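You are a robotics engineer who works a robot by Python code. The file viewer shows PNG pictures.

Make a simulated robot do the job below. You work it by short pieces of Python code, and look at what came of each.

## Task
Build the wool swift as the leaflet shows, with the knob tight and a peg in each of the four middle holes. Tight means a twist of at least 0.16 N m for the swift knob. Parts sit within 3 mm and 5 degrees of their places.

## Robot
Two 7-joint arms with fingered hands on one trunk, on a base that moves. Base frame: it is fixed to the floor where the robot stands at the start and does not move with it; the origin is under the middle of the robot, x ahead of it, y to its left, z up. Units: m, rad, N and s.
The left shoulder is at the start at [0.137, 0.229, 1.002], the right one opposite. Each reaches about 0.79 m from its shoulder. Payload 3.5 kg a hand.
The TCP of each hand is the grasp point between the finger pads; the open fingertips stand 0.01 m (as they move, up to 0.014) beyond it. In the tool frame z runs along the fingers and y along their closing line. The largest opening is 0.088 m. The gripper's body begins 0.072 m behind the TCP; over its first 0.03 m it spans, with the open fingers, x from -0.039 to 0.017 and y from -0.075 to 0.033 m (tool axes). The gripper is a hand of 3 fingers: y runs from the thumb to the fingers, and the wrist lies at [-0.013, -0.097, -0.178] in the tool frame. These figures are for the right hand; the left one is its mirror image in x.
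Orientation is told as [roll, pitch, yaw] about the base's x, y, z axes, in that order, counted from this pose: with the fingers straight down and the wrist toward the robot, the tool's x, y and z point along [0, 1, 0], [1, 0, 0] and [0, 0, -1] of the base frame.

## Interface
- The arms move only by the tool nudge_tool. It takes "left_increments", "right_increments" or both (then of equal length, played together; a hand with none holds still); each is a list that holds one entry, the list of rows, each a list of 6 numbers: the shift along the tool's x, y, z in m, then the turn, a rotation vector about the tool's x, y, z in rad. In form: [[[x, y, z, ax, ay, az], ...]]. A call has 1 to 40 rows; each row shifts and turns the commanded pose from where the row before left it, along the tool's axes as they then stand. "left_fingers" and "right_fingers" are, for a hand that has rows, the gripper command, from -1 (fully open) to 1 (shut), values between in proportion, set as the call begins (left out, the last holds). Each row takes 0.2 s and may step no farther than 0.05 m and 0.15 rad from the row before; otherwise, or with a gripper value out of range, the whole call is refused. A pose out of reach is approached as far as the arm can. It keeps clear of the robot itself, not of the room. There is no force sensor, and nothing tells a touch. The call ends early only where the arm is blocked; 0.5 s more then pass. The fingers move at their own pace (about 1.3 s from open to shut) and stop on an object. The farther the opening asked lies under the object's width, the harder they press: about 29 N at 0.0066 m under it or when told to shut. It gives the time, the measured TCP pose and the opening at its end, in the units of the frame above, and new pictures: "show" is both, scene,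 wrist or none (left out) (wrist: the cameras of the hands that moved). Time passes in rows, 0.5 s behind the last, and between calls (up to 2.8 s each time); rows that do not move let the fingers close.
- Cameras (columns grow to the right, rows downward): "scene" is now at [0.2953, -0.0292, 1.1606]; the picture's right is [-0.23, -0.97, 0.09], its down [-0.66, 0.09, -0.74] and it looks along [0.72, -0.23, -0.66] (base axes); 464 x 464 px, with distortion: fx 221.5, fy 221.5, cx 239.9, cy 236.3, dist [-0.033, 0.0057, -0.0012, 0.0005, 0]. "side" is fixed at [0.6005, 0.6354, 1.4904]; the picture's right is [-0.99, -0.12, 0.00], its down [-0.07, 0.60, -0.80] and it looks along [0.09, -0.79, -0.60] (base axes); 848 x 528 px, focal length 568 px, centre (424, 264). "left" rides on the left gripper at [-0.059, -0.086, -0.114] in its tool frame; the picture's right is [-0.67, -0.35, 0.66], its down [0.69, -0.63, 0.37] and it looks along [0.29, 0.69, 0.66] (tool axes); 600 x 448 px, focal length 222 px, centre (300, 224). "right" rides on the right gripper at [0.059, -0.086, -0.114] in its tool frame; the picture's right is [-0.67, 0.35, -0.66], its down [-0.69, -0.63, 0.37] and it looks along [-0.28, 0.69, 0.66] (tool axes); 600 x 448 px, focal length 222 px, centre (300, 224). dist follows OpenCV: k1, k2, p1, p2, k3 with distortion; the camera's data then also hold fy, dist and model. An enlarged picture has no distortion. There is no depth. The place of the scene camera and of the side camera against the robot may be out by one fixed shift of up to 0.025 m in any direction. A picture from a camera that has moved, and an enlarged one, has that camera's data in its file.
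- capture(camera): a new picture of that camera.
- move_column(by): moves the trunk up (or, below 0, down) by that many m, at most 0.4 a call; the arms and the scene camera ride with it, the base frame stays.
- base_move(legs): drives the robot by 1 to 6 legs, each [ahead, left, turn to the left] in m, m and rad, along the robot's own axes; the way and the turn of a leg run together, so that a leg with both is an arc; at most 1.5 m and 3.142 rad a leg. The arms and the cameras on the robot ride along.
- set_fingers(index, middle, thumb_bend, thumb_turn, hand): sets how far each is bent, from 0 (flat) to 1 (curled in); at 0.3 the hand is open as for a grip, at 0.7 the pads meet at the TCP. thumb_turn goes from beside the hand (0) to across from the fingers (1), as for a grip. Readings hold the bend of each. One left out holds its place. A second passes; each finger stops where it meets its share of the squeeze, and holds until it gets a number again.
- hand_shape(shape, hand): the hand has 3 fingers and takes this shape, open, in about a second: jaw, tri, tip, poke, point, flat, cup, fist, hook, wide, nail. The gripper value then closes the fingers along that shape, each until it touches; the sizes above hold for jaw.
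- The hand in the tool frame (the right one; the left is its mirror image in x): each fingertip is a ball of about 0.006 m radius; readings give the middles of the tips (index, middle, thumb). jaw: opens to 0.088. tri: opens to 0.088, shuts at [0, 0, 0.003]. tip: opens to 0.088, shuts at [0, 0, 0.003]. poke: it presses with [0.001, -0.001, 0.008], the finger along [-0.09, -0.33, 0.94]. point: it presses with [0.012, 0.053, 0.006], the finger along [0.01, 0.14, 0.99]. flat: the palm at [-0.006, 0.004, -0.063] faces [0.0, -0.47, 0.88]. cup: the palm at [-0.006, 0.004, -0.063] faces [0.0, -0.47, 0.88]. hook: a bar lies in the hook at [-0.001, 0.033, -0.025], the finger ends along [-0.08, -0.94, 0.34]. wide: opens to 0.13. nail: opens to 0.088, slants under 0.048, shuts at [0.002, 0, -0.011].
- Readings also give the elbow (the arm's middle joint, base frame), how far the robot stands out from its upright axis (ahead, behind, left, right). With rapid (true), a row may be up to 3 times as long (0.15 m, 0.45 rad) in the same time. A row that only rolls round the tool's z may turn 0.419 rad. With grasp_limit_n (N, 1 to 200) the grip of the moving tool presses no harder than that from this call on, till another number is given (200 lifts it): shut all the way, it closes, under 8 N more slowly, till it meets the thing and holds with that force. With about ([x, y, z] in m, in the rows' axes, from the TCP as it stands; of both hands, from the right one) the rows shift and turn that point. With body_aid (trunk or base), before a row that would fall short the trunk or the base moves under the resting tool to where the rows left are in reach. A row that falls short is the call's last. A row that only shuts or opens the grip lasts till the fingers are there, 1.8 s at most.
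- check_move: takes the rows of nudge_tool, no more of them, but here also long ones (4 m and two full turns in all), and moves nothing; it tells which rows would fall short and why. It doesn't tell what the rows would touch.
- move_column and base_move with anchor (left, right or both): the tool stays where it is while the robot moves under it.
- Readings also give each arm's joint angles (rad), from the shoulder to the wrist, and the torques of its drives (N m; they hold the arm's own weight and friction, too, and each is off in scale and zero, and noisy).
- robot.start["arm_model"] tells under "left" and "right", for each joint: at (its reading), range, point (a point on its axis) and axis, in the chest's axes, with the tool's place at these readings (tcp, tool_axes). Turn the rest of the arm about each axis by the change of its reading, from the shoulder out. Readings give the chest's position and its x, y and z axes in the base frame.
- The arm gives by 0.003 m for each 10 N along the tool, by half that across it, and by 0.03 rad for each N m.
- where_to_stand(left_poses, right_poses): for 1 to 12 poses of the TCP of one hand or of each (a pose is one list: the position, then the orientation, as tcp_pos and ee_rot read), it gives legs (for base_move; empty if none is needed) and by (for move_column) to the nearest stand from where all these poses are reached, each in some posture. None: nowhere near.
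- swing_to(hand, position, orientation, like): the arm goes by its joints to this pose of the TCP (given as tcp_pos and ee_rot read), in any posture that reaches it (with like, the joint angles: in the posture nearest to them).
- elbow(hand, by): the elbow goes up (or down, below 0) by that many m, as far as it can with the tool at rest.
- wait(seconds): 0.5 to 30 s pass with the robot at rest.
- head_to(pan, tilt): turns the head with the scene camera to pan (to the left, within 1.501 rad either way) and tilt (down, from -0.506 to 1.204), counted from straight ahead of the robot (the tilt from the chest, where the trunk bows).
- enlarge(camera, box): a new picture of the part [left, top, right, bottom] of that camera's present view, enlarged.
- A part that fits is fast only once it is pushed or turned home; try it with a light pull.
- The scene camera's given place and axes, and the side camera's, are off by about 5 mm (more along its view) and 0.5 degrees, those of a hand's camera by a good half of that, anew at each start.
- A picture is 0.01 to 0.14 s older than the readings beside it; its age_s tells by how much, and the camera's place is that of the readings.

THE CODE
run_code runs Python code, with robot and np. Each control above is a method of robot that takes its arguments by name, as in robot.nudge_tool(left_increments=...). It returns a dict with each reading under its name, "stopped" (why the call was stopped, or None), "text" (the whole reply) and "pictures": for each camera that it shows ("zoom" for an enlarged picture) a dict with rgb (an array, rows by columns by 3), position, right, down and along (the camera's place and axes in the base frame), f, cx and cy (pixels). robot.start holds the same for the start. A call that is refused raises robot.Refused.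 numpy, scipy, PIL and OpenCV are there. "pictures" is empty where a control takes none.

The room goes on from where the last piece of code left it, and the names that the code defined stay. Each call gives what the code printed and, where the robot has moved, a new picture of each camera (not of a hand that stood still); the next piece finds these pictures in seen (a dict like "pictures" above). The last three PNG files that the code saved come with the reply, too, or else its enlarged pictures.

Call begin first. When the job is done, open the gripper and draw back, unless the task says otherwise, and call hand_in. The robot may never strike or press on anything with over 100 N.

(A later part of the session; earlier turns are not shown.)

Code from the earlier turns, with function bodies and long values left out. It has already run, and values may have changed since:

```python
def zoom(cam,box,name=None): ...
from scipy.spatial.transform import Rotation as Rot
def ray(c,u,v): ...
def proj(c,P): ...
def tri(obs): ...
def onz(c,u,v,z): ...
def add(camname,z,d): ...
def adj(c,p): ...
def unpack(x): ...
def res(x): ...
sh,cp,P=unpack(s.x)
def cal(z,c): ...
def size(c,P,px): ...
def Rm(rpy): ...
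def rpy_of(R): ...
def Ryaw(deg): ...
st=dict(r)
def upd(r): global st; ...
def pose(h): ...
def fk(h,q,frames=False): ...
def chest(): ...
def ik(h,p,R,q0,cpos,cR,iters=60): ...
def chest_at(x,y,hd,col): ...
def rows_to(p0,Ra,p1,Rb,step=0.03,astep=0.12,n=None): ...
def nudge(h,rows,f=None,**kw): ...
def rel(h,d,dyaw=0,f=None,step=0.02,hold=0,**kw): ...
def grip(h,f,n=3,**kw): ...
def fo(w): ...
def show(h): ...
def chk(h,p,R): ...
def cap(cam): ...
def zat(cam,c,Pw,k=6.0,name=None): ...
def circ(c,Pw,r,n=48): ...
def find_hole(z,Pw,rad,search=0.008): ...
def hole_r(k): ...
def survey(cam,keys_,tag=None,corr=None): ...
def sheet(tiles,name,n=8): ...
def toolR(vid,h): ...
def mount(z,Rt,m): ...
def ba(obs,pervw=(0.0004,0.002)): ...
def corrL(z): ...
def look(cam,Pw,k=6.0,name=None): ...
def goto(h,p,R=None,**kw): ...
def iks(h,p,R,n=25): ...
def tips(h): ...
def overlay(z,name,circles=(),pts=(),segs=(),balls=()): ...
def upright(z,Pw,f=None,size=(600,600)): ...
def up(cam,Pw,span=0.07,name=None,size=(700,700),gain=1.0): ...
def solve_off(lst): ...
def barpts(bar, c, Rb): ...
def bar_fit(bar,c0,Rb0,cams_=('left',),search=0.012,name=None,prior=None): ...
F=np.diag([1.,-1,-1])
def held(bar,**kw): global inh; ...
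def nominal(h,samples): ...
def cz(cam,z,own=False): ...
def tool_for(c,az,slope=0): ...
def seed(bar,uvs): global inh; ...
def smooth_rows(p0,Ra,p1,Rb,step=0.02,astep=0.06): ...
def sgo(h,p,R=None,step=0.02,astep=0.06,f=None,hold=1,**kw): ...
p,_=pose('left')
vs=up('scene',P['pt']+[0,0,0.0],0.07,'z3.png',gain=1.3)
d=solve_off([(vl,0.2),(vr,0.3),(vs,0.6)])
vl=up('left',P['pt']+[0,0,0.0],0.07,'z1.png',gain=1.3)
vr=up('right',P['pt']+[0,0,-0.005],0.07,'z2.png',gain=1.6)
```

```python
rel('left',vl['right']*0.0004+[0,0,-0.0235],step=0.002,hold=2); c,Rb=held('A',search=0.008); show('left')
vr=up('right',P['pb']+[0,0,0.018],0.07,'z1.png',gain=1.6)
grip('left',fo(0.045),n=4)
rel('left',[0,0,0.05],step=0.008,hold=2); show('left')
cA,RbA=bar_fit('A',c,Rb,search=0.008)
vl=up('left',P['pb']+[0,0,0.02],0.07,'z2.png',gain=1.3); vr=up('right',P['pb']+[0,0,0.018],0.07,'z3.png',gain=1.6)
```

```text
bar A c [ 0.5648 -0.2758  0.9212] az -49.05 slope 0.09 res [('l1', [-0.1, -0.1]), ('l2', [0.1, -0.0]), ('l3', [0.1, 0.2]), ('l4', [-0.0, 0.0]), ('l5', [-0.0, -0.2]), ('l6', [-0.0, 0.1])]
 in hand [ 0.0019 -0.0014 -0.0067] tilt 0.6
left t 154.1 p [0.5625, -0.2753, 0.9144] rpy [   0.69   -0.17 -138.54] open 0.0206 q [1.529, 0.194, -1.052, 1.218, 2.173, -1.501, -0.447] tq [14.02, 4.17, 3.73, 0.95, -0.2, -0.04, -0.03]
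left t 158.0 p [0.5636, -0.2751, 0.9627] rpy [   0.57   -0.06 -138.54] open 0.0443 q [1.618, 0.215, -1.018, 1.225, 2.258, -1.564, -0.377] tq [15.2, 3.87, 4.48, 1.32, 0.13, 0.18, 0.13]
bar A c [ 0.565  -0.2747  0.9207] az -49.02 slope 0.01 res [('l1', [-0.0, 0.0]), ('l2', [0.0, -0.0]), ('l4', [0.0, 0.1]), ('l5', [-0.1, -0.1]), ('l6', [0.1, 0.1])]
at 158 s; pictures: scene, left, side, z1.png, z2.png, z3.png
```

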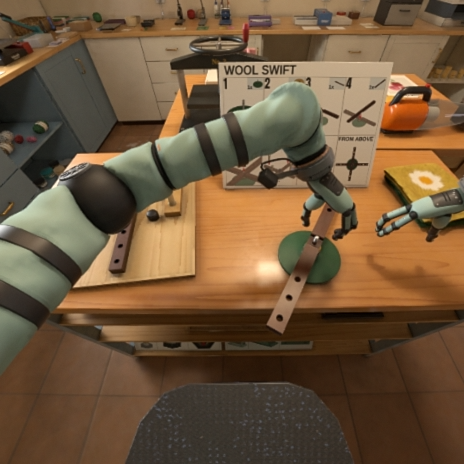

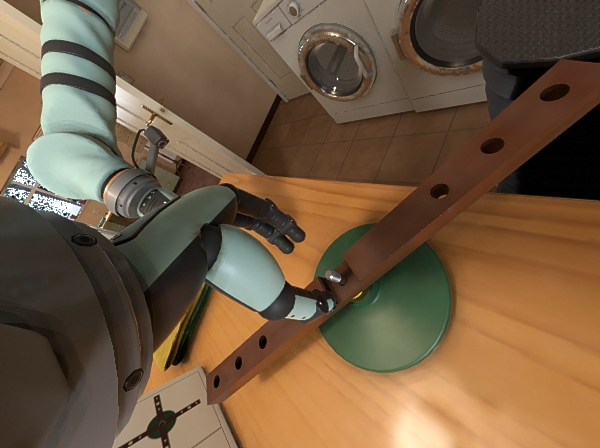

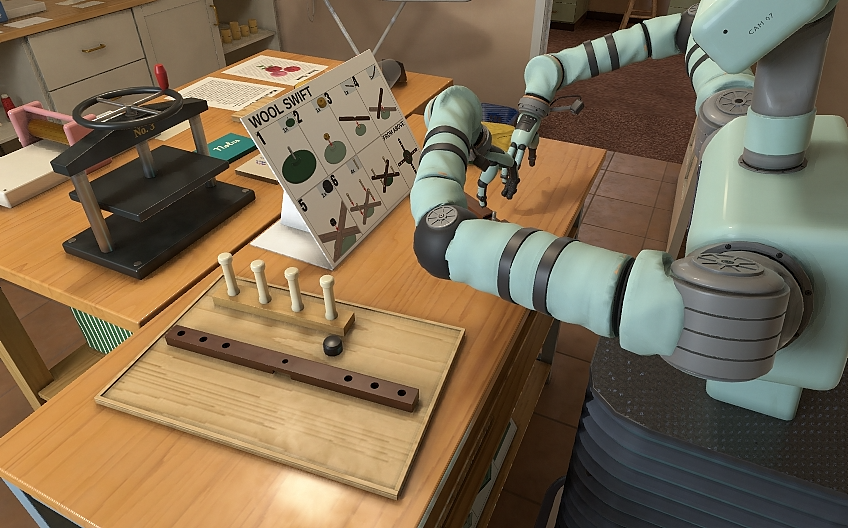

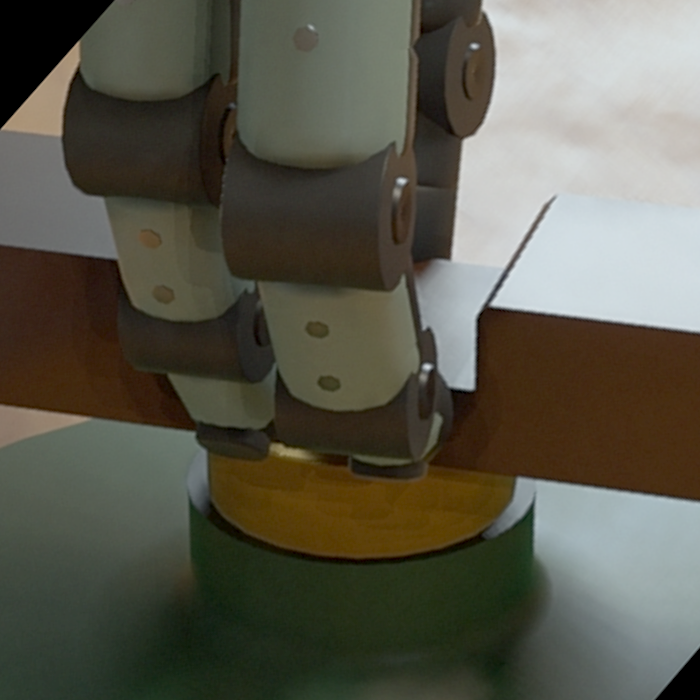

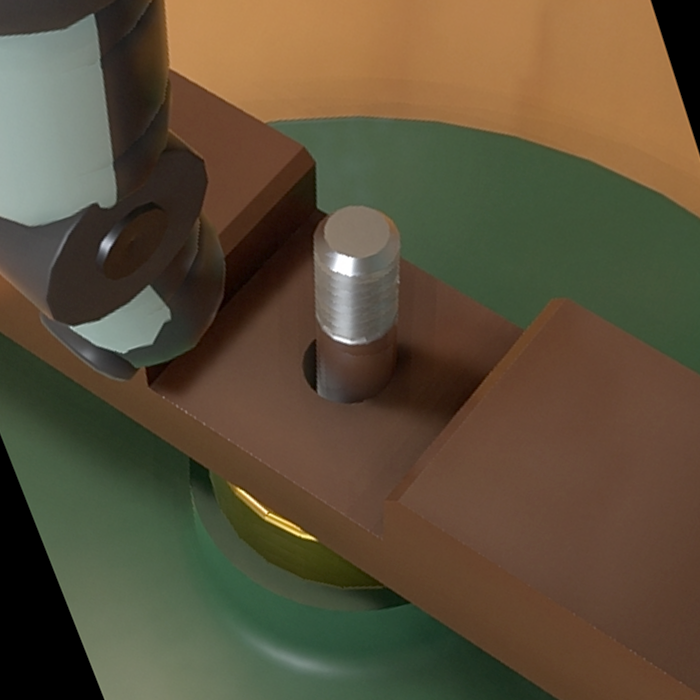

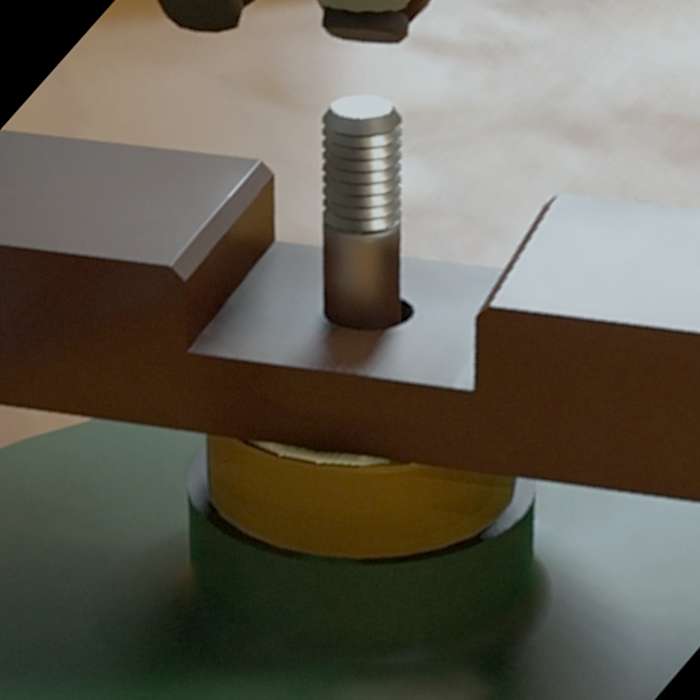

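```python
dB=P['B6']-P['B1']; azB=np.degrees(np.arctan2(dB[1],dB[0])); RB=Ryaw(azB-90); cB=(P['B2']+P['B5'])/2; RbB=RB@F
sgo('left',[0.58,-0.24,1.03],Ryaw(-125),step=0.03,astep=0.12)
sgo('left',[0.80,0.07,1.04],RB,step=0.04,astep=0.12)
sgo('left',[cB[0],cB[1],1.0],RB,step=0.03)
g=cB-RB[:,0]*0.0015
sgo('left',[g[0],g[1],0.905],RB,step=0.02,hold=2); show('left')
cB,RbB=bar_fit('B',cB,RbB,search=0.006,name='z1.png')
z=look('scene',cB,5,'z2.png')
```

```text
left t 166.2 p [0.8561, 0.091, 0.9049] rpy [   0.23    0.52 -101.81] open 0.0443 q [1.197, 1.007, -0.791, 1.115, 2.407, -1.67, -0.695] tq [14.82, 8.65, 4.1, 1.73, 0.24, 0.08, 0.12]
bar B c [0.8554 0.0907 0.8851] az -11.93 slope 0.12 res [('l1', [-0.1, -0.0]), ('l2', [-0.0, -0.1]), ('l3', [-0.0, -0.1]), ('lc', [0.3, 0.4]), ('l4', [-0.1, 0.1]), ('l5', [-0.1, -0.1]), ('l6', [-0.1, -0.2])]
at 166 s; pictures: scene, left, side, z1.png, z2.png
```

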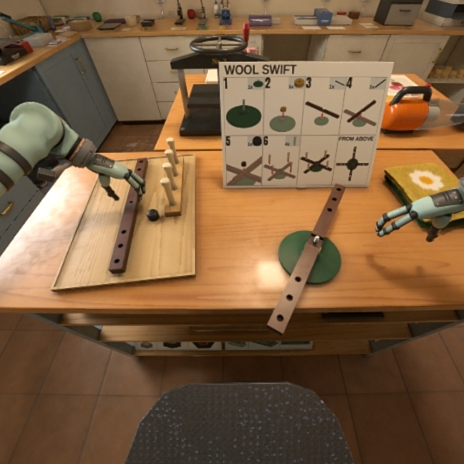

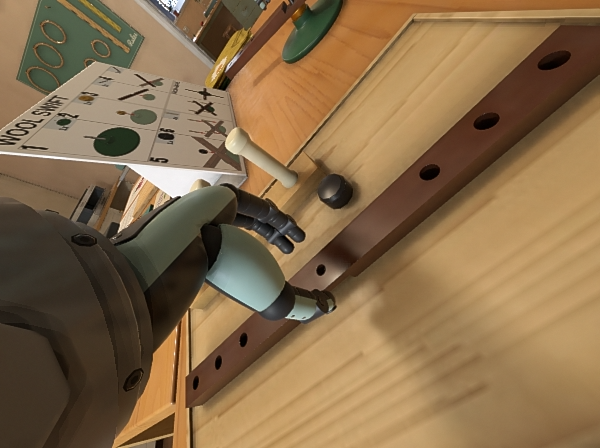

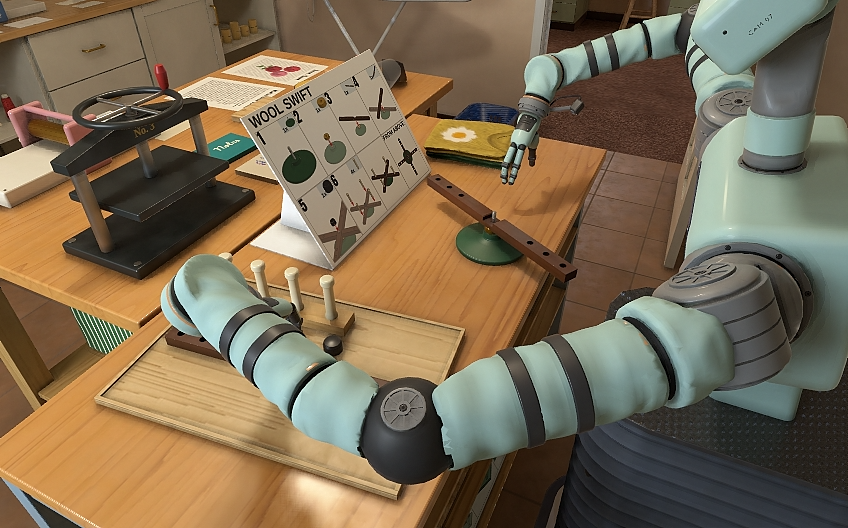

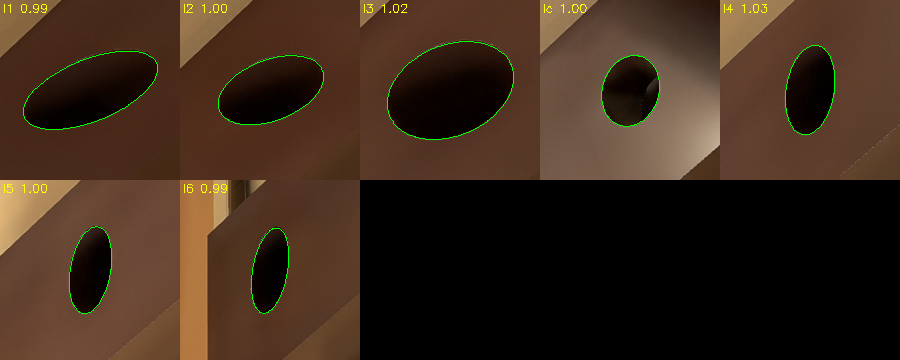

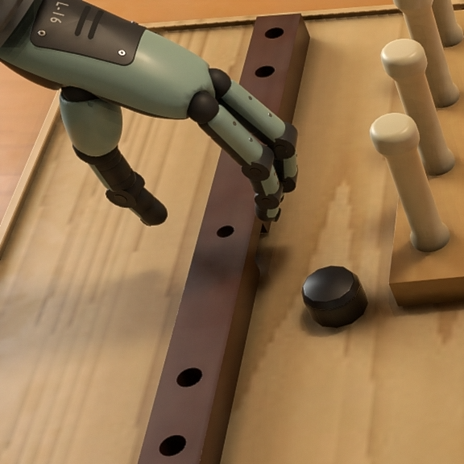

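```python
p,Rt=pose('left'); g=cB-Rt[:,0]*0.0016+Rt[:,1]*0.0005
rel('left',[g[0]-p[0],g[1]-p[1],cB[2]-p[2]-0.0003],step=0.004,hold=2); show('left')
cB,RbB=bar_fit('B',cB,RbB,search=0.006); p,Rt=pose('left'); print(Rt.T@(cB-p))
ih=Rt.T@(cB-p); e=ih-[0.0016,-0.0005,0]
if np.abs(e).max()>0.0005: rel('left',Rt@e,hold=2); cB,RbB=bar_fit('B',cB,RbB,search=0.006); p,Rt=pose('left'); print(Rt.T@(cB-p))
grip('left',1,n=6,grasp_limit_n=20); show('left'); print(st['left_fingertips'])
p,Rt=pose('left'); inh=(Rt.T@(cB-p),Rt.T@RbB); held('B',search=0.006)
sgo('left',p+[0,0,0.02],step=0.004); held('B',search=0.008)
upd(robot.wait(seconds=2)); held('B',search=0.008); print(st['left_fingertips'])
z=look('left',pose('left')[0],3.5); overlay(z,'z1.png',balls=tips('left'))
z=look('scene',pose('left')[0],5,'z2.png')
```

```text
left t 167.9 p [0.853, 0.09, 0.8873] rpy [   0.23    0.52 -101.81] open 0.0443 q [1.171, 1.0, -0.819, 1.119, 2.391, -1.614, -0.738] tq [14.55, 7.99, 4.16, 1.03, 0.23, 0.09, 0.06]
bar B c [0.8553 0.0904 0.8861] az -11.94 slope 0.08 res [('l1', [-0.0, -0.0]), ('l2', [-0.1, -0.0]), ('l3', [-0.2, -0.3]), ('lc', [0.6, 0.5]), ('l4', [-0.1, 0.1]), ('l5', [-0.2, -0.2]), ('l6', [0.0, -0.1])]
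[ 0.0022 -0.0008  0.0012]
bar B c [0.8558 0.0908 0.8856] az -11.95 slope 0.10 res [('l1', [-0.0, 0.0]), ('l2', [-0.1, -0.1]), ('l3', [-0.1, -0.4]), ('lc', [0.6, 0.6]), ('l4', [-0.1, 0.1]), ('l5', [-0.2, -0.1]), ('l6', [0.0, -0.2])]
[ 0.0013 -0.0001 -0.0007]
left t 171.0 p [0.8545, 0.0907, 0.8847] rpy [   0.23    0.52 -101.81] open 0.0202 q [1.171, 0.997, -0.819, 1.11, 2.389, -1.616, -0.744] tq [14.73, 8.15, 4.13, 1.15, 0.22, 0.14, 0.08]
[[-0.0036, 0.0145, 0.0028], [0.0089, 0.0162, 0.003], [0.001, -0.0187, 0.0022]]
bar B c [0.8562 0.0919 0.8855] az -12.08 slope 0.11 res [('l1', [-0.1, 0.1]), ('l2', [0.0, -0.1]), ('l3', [0.0, -0.2]), ('lc', [0.2, 0.5]), ('l4', [-0.1, -0.2]), ('l5', [-0.1, -0.0]), ('l6', [0.0, -0.0])]
 in hand [ 0.0015 -0.0016 -0.0008] tilt 0.12
bar B c [0.8555 0.0915 0.9061] az -9.90 slope 0.06 res [('l1', [0.0, 0.1]), ('l2', [0.0, -0.1]), ('l3', [-0.1, -0.2]), ('l4', [-0.0, 0.2]), ('l5', [0.1, 0.1]), ('l6', [-0.1, -0.2])]
 in hand [ 0.001  -0.0017 -0.0006] tilt 0.19
bar B c [0.8562 0.0912 0.9059] az -10.25 slope -0.18 res [('l1', [0.0, 0.1]), ('l2', [0.0, -0.0]), ('l3', [-0.1, -0.1]), ('l4', [-0.0, 0.1]), ('l5', [0.0, -0.1]), ('l6', [0.0, 0.1])]
 in hand [ 0.0018 -0.0015 -0.0006] tilt 0.43
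[[-0.0036, 0.0145, 0.0028], [0.01, 0.0164, 0.0033], [0.0001, -0.019, 0.0026]]
at 175 s; pictures: scene, left, side, z1.png, z2.png
```

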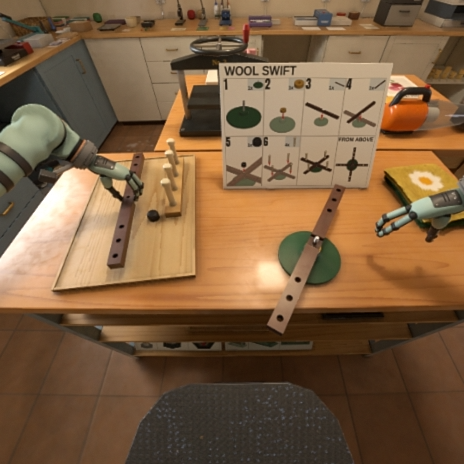

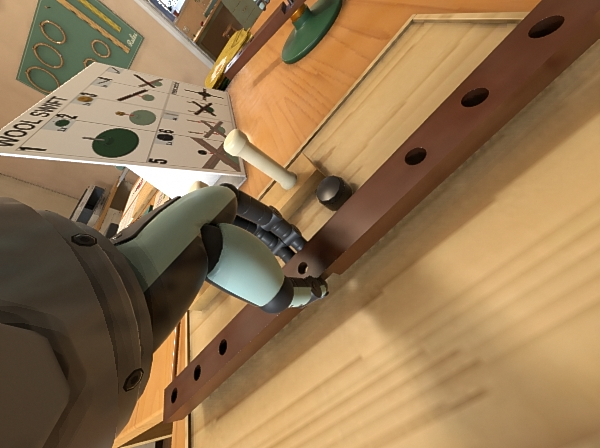

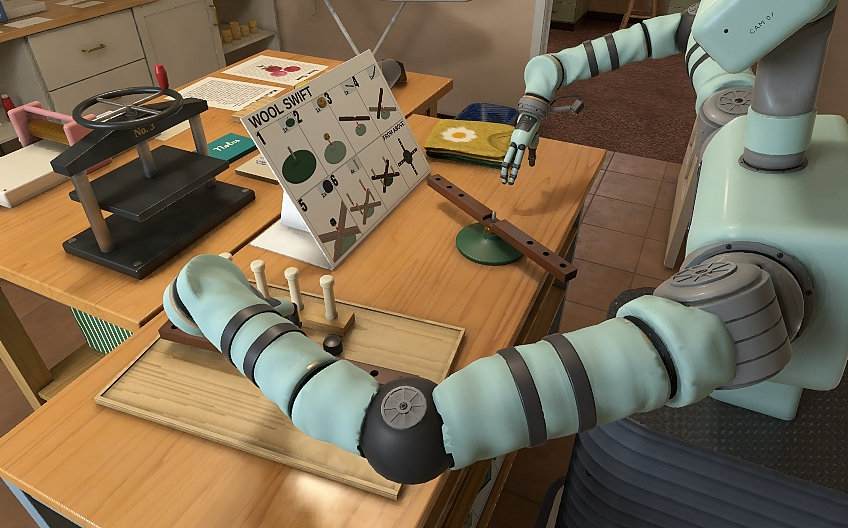

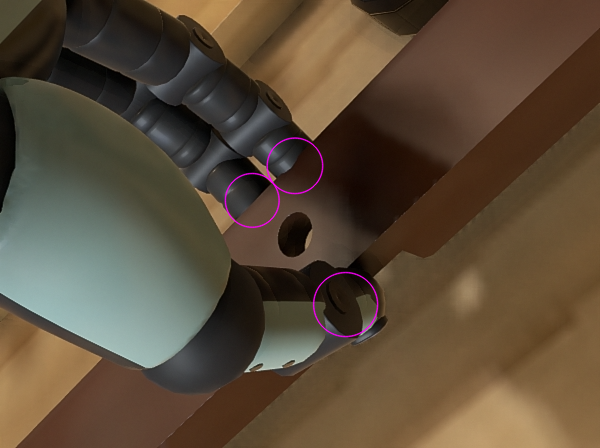

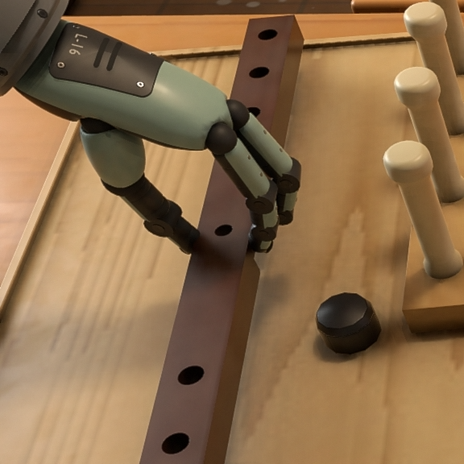

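```python
sgo('left',*tool_for([0.85,0.095,1.015],-11),step=0.018); held('B',search=0.012)
sgo('left',*tool_for([0.70,0.02,1.015],5),step=0.02,astep=0.04); held('B',search=0.012)
sgo('left',*tool_for([0.61,-0.17,1.0],41),step=0.02,astep=0.05); held('B',search=0.012)
sgo('left',*tool_for([P['pt'][0],P['pt'][1],0.985],41),step=0.015,astep=0.05,hold=4); c,Rb=held('B',search=0.012); show('left')
cA2,RbA2=bar_fit('A',cA,RbA,search=0.006,prior=0.001)
vl=up('left',P['pt']+[0,0,0.012],0.1,'z1.png',gain=1.3); vr=up('right',P['pt']+[0,0,0.015],0.1,'z2.png',gain=1.6); vs=up('scene',P['pt']+[0,0,0.015],0.12,'z3.png',gain=1.3)
```

```text
bar B c [0.851  0.0972 1.0152] az -12.98 slope -0.75 res [('l1', [-0.1, -0.2]), ('l2', [-0.2, 0.1]), ('l3', [-0.1, -0.1]), ('lc', [1.0, 0.5]), ('l4', [-0.2, 0.0]), ('l5', [-0.2, -0.0]), ('l6', [-0.0, -0.3])]
 in hand [ 0.0025 -0.0013 -0.0008] tilt 0.98
bar B c [0.6985 0.0201 1.0156] az 6.25 slope 1.32 res [('l1', [0.1, 0.1]), ('l2', [-0.1, -0.0]), ('l3', [-0.0, -0.1]), ('l4', [-0.0, 0.0]), ('l5', [-0.1, -0.0]), ('l6', [0.1, 0.0])]
 in hand [ 0.0019 -0.0014 -0.0008] tilt -0.34
bar B c [ 0.6116 -0.1704  0.9982] az 39.63 slope -0.30 res [('l1', [0.0, 0.1]), ('l2', [0.1, -0.1]), ('l3', [-0.1, 0.0]), ('l4', [-0.0, 0.0]), ('l5', [-0.1, -0.1]), ('l6', [0.1, 0.1])]
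 in hand [ 0.002  -0.0013 -0.0007] tilt -0.04
bar B c [ 0.564  -0.2776  0.9842] az 42.46 slope -0.04 res [('l1', [0.0, 0.2]), ('l2', [0.1, -0.1]), ('l3', [-0.2, -0.1]), ('l4', [-0.0, 0.0]), ('l5', [-0.1, 0.0]), ('l6', [0.1, 0.0])]
 in hand [ 0.0016 -0.0013 -0.0007] tilt 0.16
left t 188.2 p [0.5636, -0.2796, 0.9835] rpy [  0.11   0.46 -48.47] open 0.0196 q [1.899, 0.311, -1.312, 1.681, 1.56, -1.59, 1.801] tq [13.77, 5.7, 5.22, -0.36, -0.4, -0.08, 0.13]
bar A c [ 0.5655 -0.2757  0.9207] az -49.06 slope -0.03 res [('l4', [0.0, 0.0]), ('l5', [-0.0, -0.1]), ('l6', [0.0, 0.0])]
at 188 s; pictures: scene, left, side, z1.png, z2.png, z3.png
```

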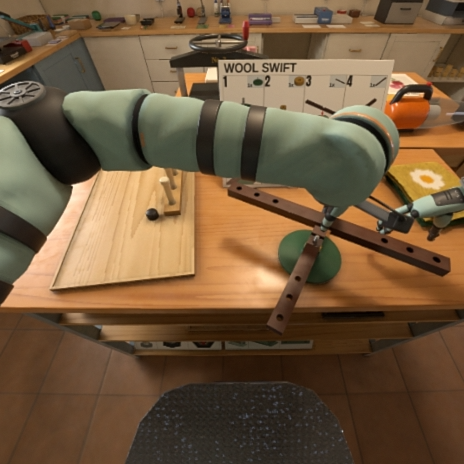

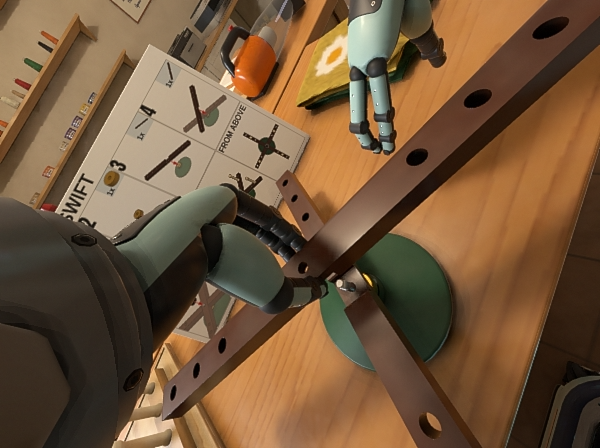

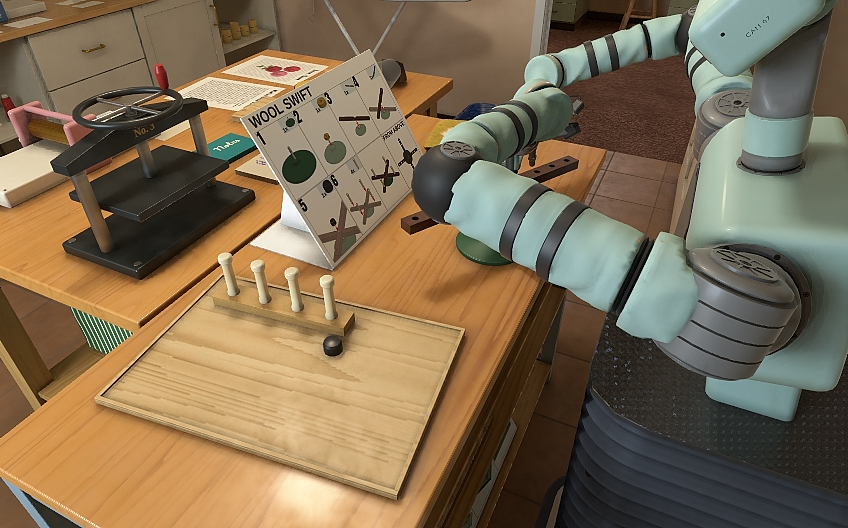

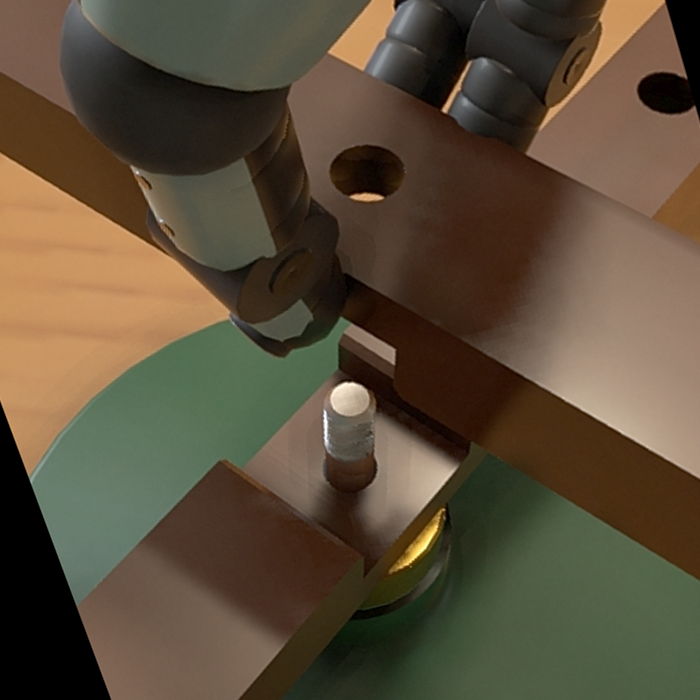

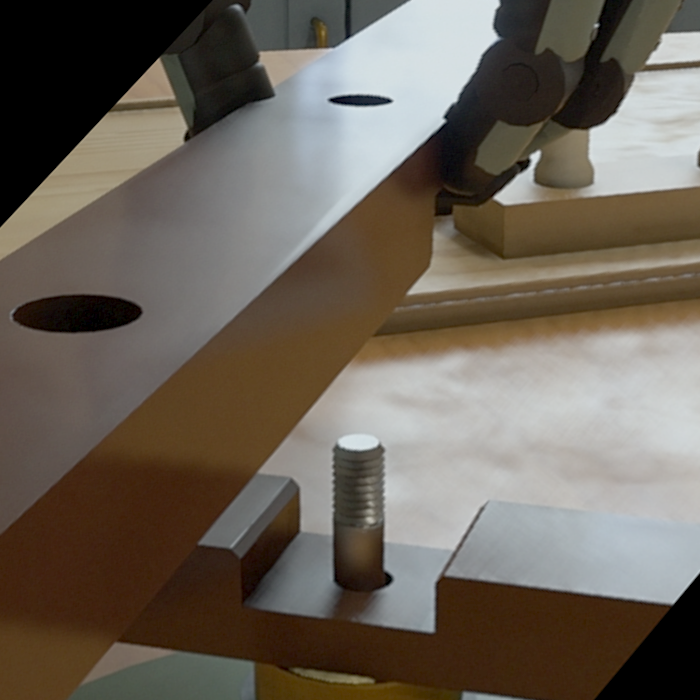

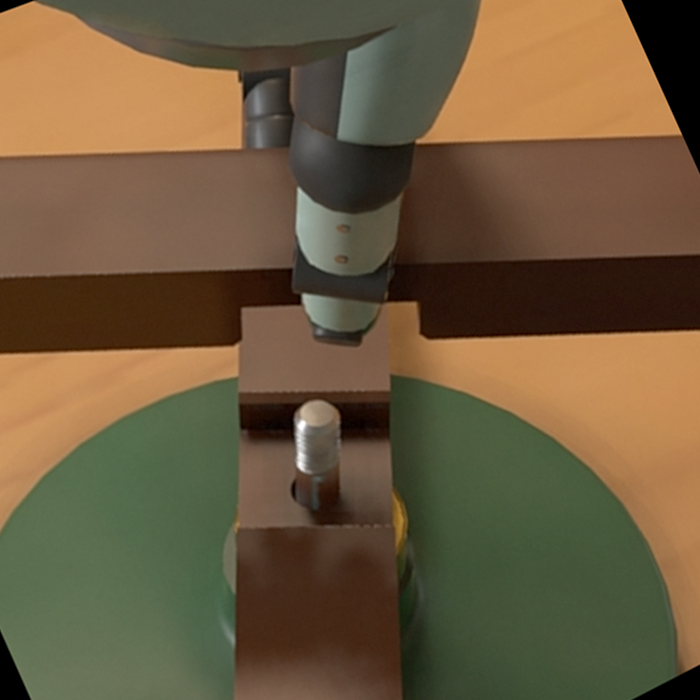

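```python
d=solve_off([(vl,2.1),(vr,0.2),(vs,2.1)])
upd(robot.wait(seconds=2)); c,Rb=held('B',search=0.01)
def azof(Rb): return np.degrees(np.arctan2(Rb[1,0],Rb[0,0]))
p,Rt=pose('left'); dz=0.9485-c[2]; dy=40.95-azof(Rb)
sgo('left',p-d+[0,0,dz],Rot.from_euler('z',dy,degrees=True).as_matrix()@Rt,step=0.005,hold=5); c,Rb=held('B',search=0.01); show('left')
vl=up('left',P['pt']+[0,0,0.0],0.07,'z1.png',gain=1.3); vr=up('right',P['pt']+[0,0,0.0],0.07,'z2.png',gain=1.6); vs=up('scene',P['pt']+[0,0,0.0],0.07,'z3.png',gain=1.3)
```

```text
offset mm [-1.0469 -1.9712] res [ 0.0343 -0.0228 -0.0335]
bar B c [ 0.564  -0.2776  0.9842] az 42.52 slope -0.12 res [('l1', [0.1, 0.0]), ('l2', [-0.1, 0.1]), ('l3', [-0.1, -0.1]), ('l4', [0.0, -0.1]), ('l5', [-0.1, -0.0]), ('l6', [0.1, 0.1])]
 in hand [ 0.0016 -0.0013 -0.0007] tilt 0.19
bar B c [ 0.5648 -0.2755  0.9503] az 40.91 slope -0.02 res [('l1', [0.0, 0.1]), ('l2', [0.1, -0.1]), ('l3', [-0.2, 0.0]), ('l4', [0.0, -0.1]), ('l5', [-0.0, 0.0]), ('l6', [0.0, 0.1])]
 in hand [ 0.0016 -0.0013 -0.0007] tilt 0.21
left t 193.7 p [0.5644, -0.2775, 0.9496] rpy [  0.17   0.74 -50.08] open 0.0196 q [1.829, 0.298, -1.353, 1.695, 1.468, -1.543, 1.782] tq [14.06, 4.7, 5.46, -0.51, -0.43, -0.05, 0.16]
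at 194 s; pictures: scene, left, side, z1.png, z2.png, z3.png
```

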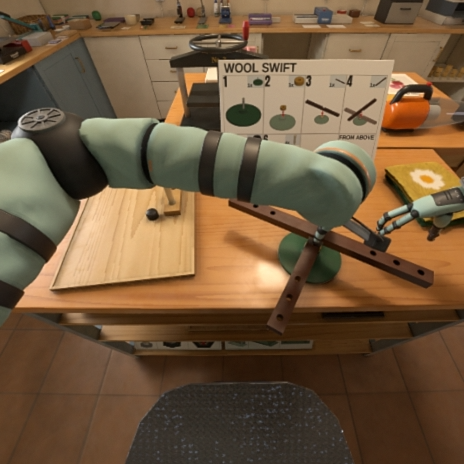

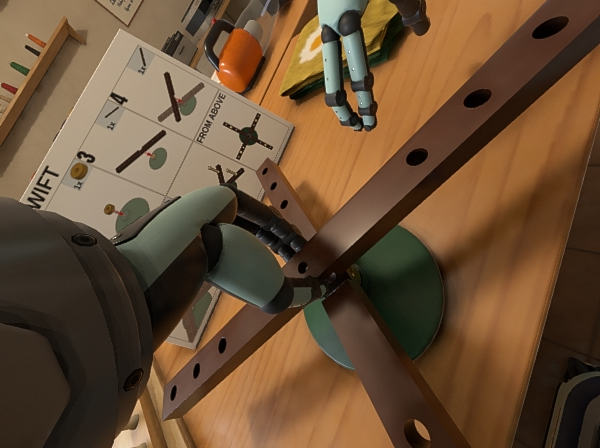

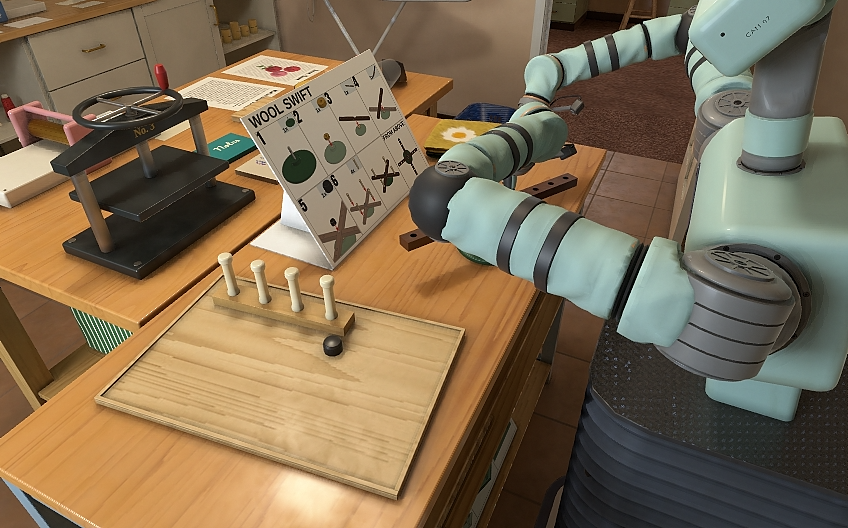

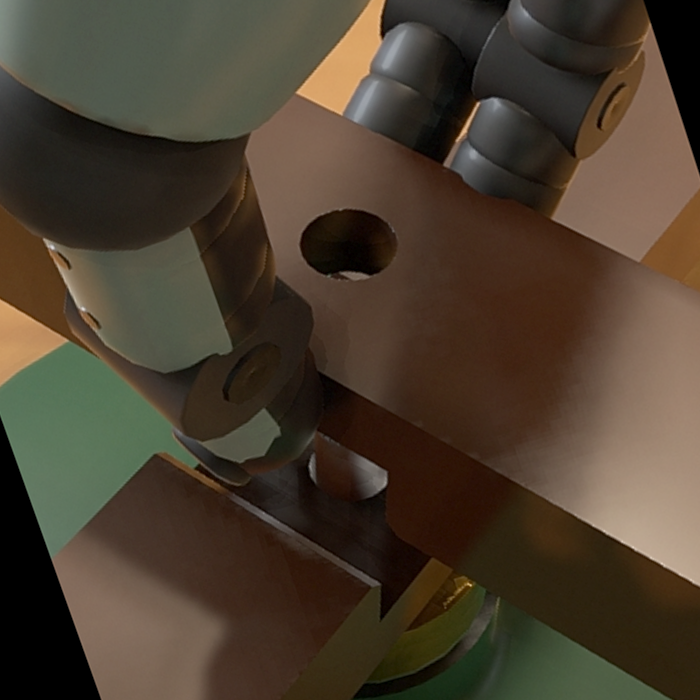

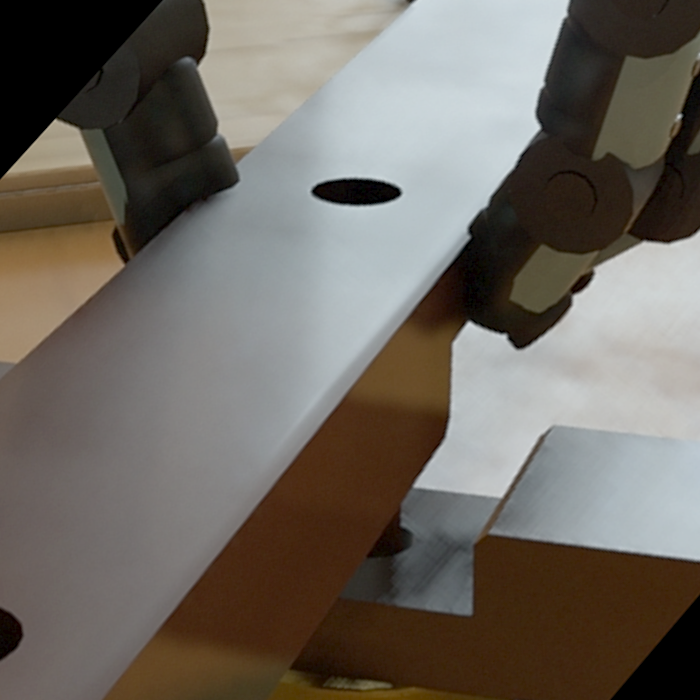

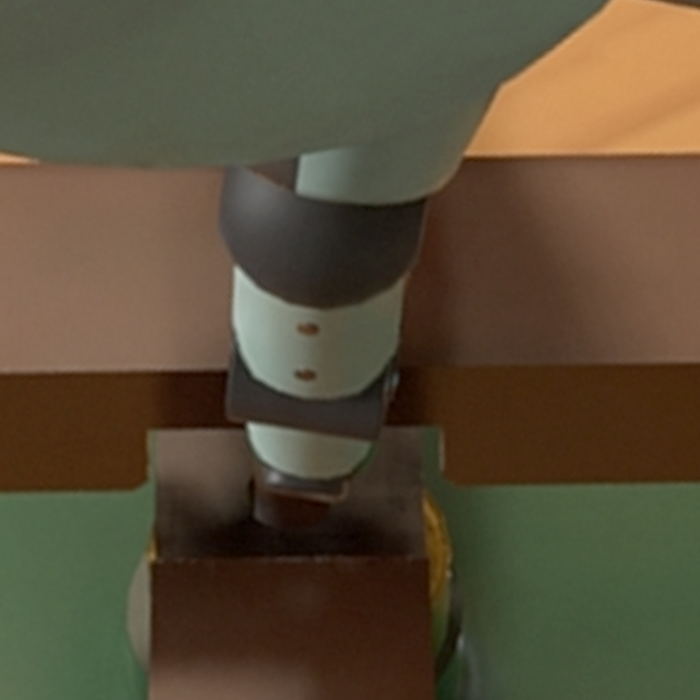

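```python
d=solve_off([(vl,0.0),(vr,-0.6),(vs,0.2)])
rel('left',-d,hold=2)
rel('left',[0,0,-0.009],step=0.0015,hold=2); c,Rb=held('B',search=0.008); show('left')
vr=up('right',P['pt']+[0,0,-0.005],0.07,'z1.png',gain=1.6)
rel('left',[0,0,-0.008],step=0.0015,hold=2); c,Rb=held('B',search=0.008); show('left')
vl=up('left',P['pt']+[0,0,-0.005],0.07,'z2.png',gain=1.3); vr=up('right',P['pt']+[0,0,-0.005],0.07,'z3.png',gain=1.6)
```

```text
offset mm [-0.5265  0.2033] res [-0.0747  0.0468  0.0741]
bar B c [ 0.5648 -0.2747  0.9394] az 36.31 slope -3.81 res [('l2', [0.0, 0.0]), ('l3', [-0.0, -0.0]), ('l4', [0.0, 0.0])]
 in hand [ 0.0018 -0.0009 -0.0004] tilt 3.93
left t 196.3 p [0.564, -0.2765, 0.939] rpy [  0.17   0.74 -50.08] open 0.0186 q [1.789, 0.288, -1.347, 1.691, 1.435, -1.552, 1.778] tq [14.01, 4.75, 5.71, 0.02, -0.39, -0.06, 0.1]
bar B c [ 0.5653 -0.275   0.9336] az 39.04 slope -0.98 res [('l2', [0.1, 0.0]), ('l3', [-0.1, -0.0]), ('l4', [0.1, -0.1]), ('l5', [-0.1, 0.1])]
 in hand [ 0.0007 -0.0009 -0.0004] tilt 1.14
left t 198.1 p [0.5653, -0.2762, 0.9332] rpy [  0.17   0.74 -49.96] open 0.0189 q [1.775, 0.284, -1.356, 1.689, 1.414, -1.543, 1.778] tq [13.7, 4.81, 5.24, 0.1, -0.34, -0.07, 0.1]
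at 198 s; pictures: scene, left, side, z1.png, z2.png, z3.png
```

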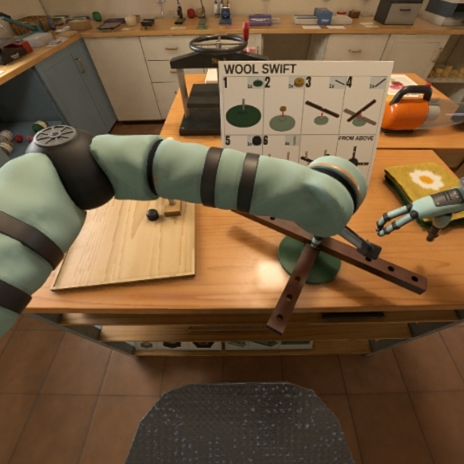

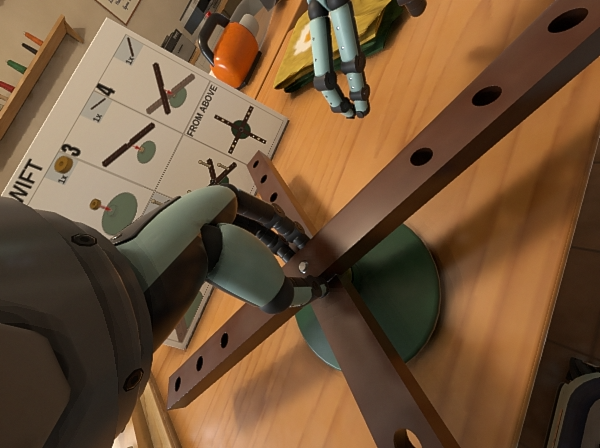

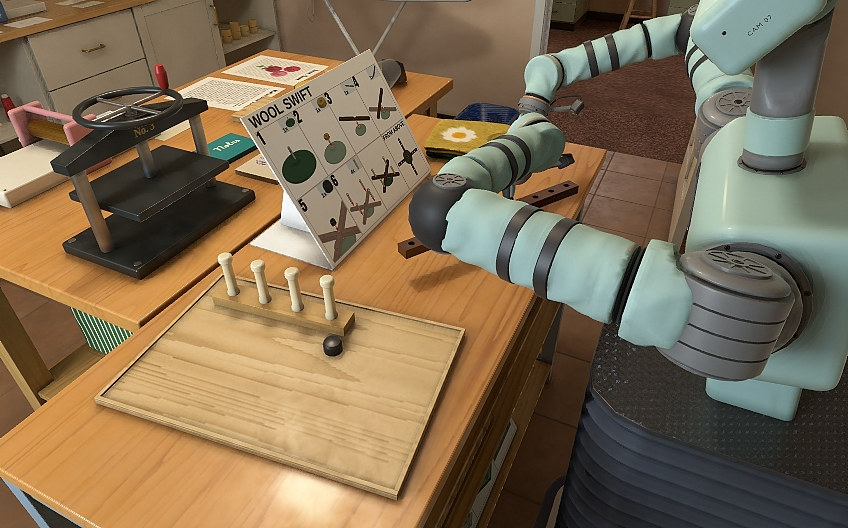

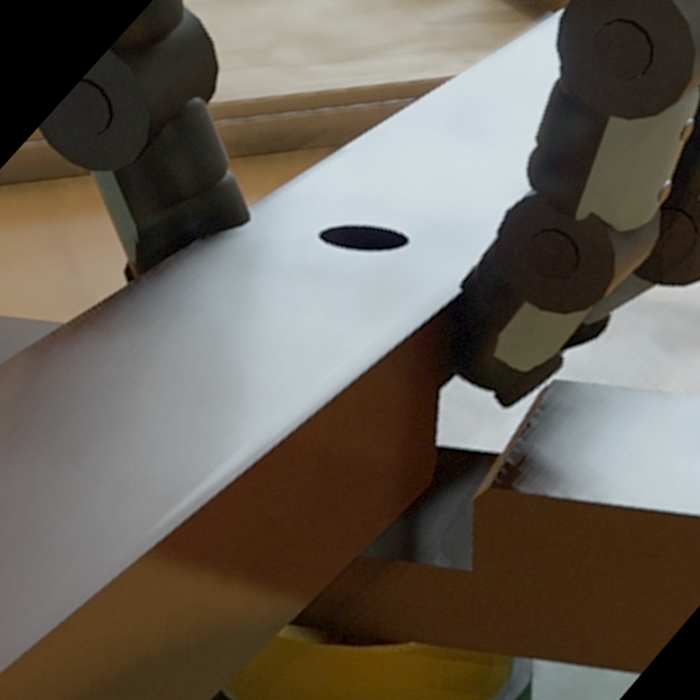

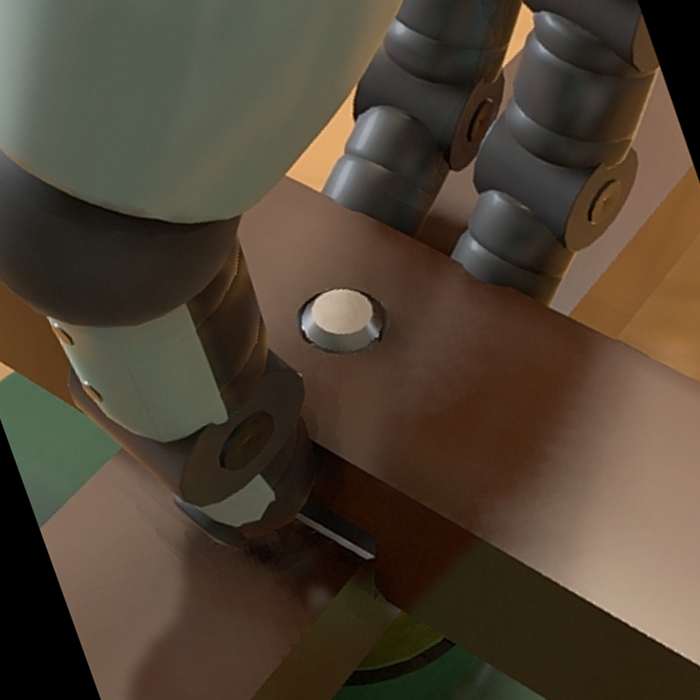

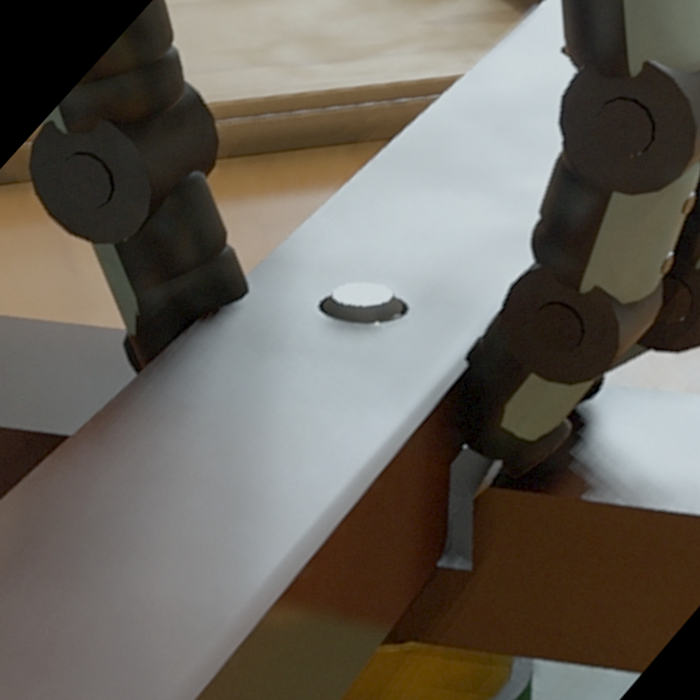

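```python
upd(robot.wait(seconds=1)); c,Rb=held('B',search=0.01); cA2,RbA2=bar_fit('A',cA,RbA,search=0.008,prior=0.001)
dy=azof(RbA2)+90-azof(Rb); print(dy)
rel('left',[0,0,-0.001],dyaw=float(np.clip(dy,-3,3)),hold=5); c,Rb=held('B',search=0.01); cA2,RbA2=bar_fit('A',cA,RbA,search=0.008,prior=0.001); show('left')
vl=up('left',P['pt']+[0,0,-0.008],0.07,'z1.png',gain=1.5); vr=up('right',P['pt']+[0,0,-0.008],0.07,'z2.png',gain=1.6); vs=up('scene',P['pt']+[0,0,-0.008],0.07,'z3.png',gain=1.5)
```

```text
bar B c [ 0.5655 -0.2748  0.9339] az 42.08 slope 0.06 res [('l1', [0.1, 0.1]), ('l2', [0.1, -0.1]), ('l3', [-0.2, -0.0]), ('l4', [0.0, -0.1]), ('l5', [-0.0, -0.0]), ('l6', [0.1, 0.1])]
 in hand [ 0.0011 -0.0009 -0.0006] tilt 0.14
bar A c [ 0.5675 -0.2758  0.9207] az -49.09 slope 0.15 res [('l4', [-0.0, -0.0]), ('l5', [0.1, 0.1]), ('l6', [-0.1, -0.1])]
-1.1729941225976148
bar B c [ 0.5656 -0.2764  0.9324] az 40.74 slope 0.10 res [('l1', [-0.1, 0.1]), ('l2', [0.2, -0.2]), ('l3', [-0.2, 0.0]), ('l4', [-0.1, 0.1]), ('l5', [-0.0, -0.1]), ('l6', [0.1, 0.1])]
 in hand [ 0.001  -0.0009 -0.0006] tilt 0.04
bar A c [ 0.5664 -0.2768  0.9207] az -49.35 slope -1.22 res [('l4', [0.0, -0.0]), ('l5', [0.0, 0.1]), ('l6', [-0.0, -0.1])]
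left t 200.6 p [0.5654, -0.2777, 0.9318] rpy [  0.11   0.74 -50.99] open 0.0194 q [1.77, 0.284, -1.354, 1.688, 1.408, -1.532, 1.754] tq [12.56, 3.28, 4.36, 0.4, -0.05, 0.08, 0.08]
at 201 s; pictures: scene, side, z1.png, z2.png, z3.png
```

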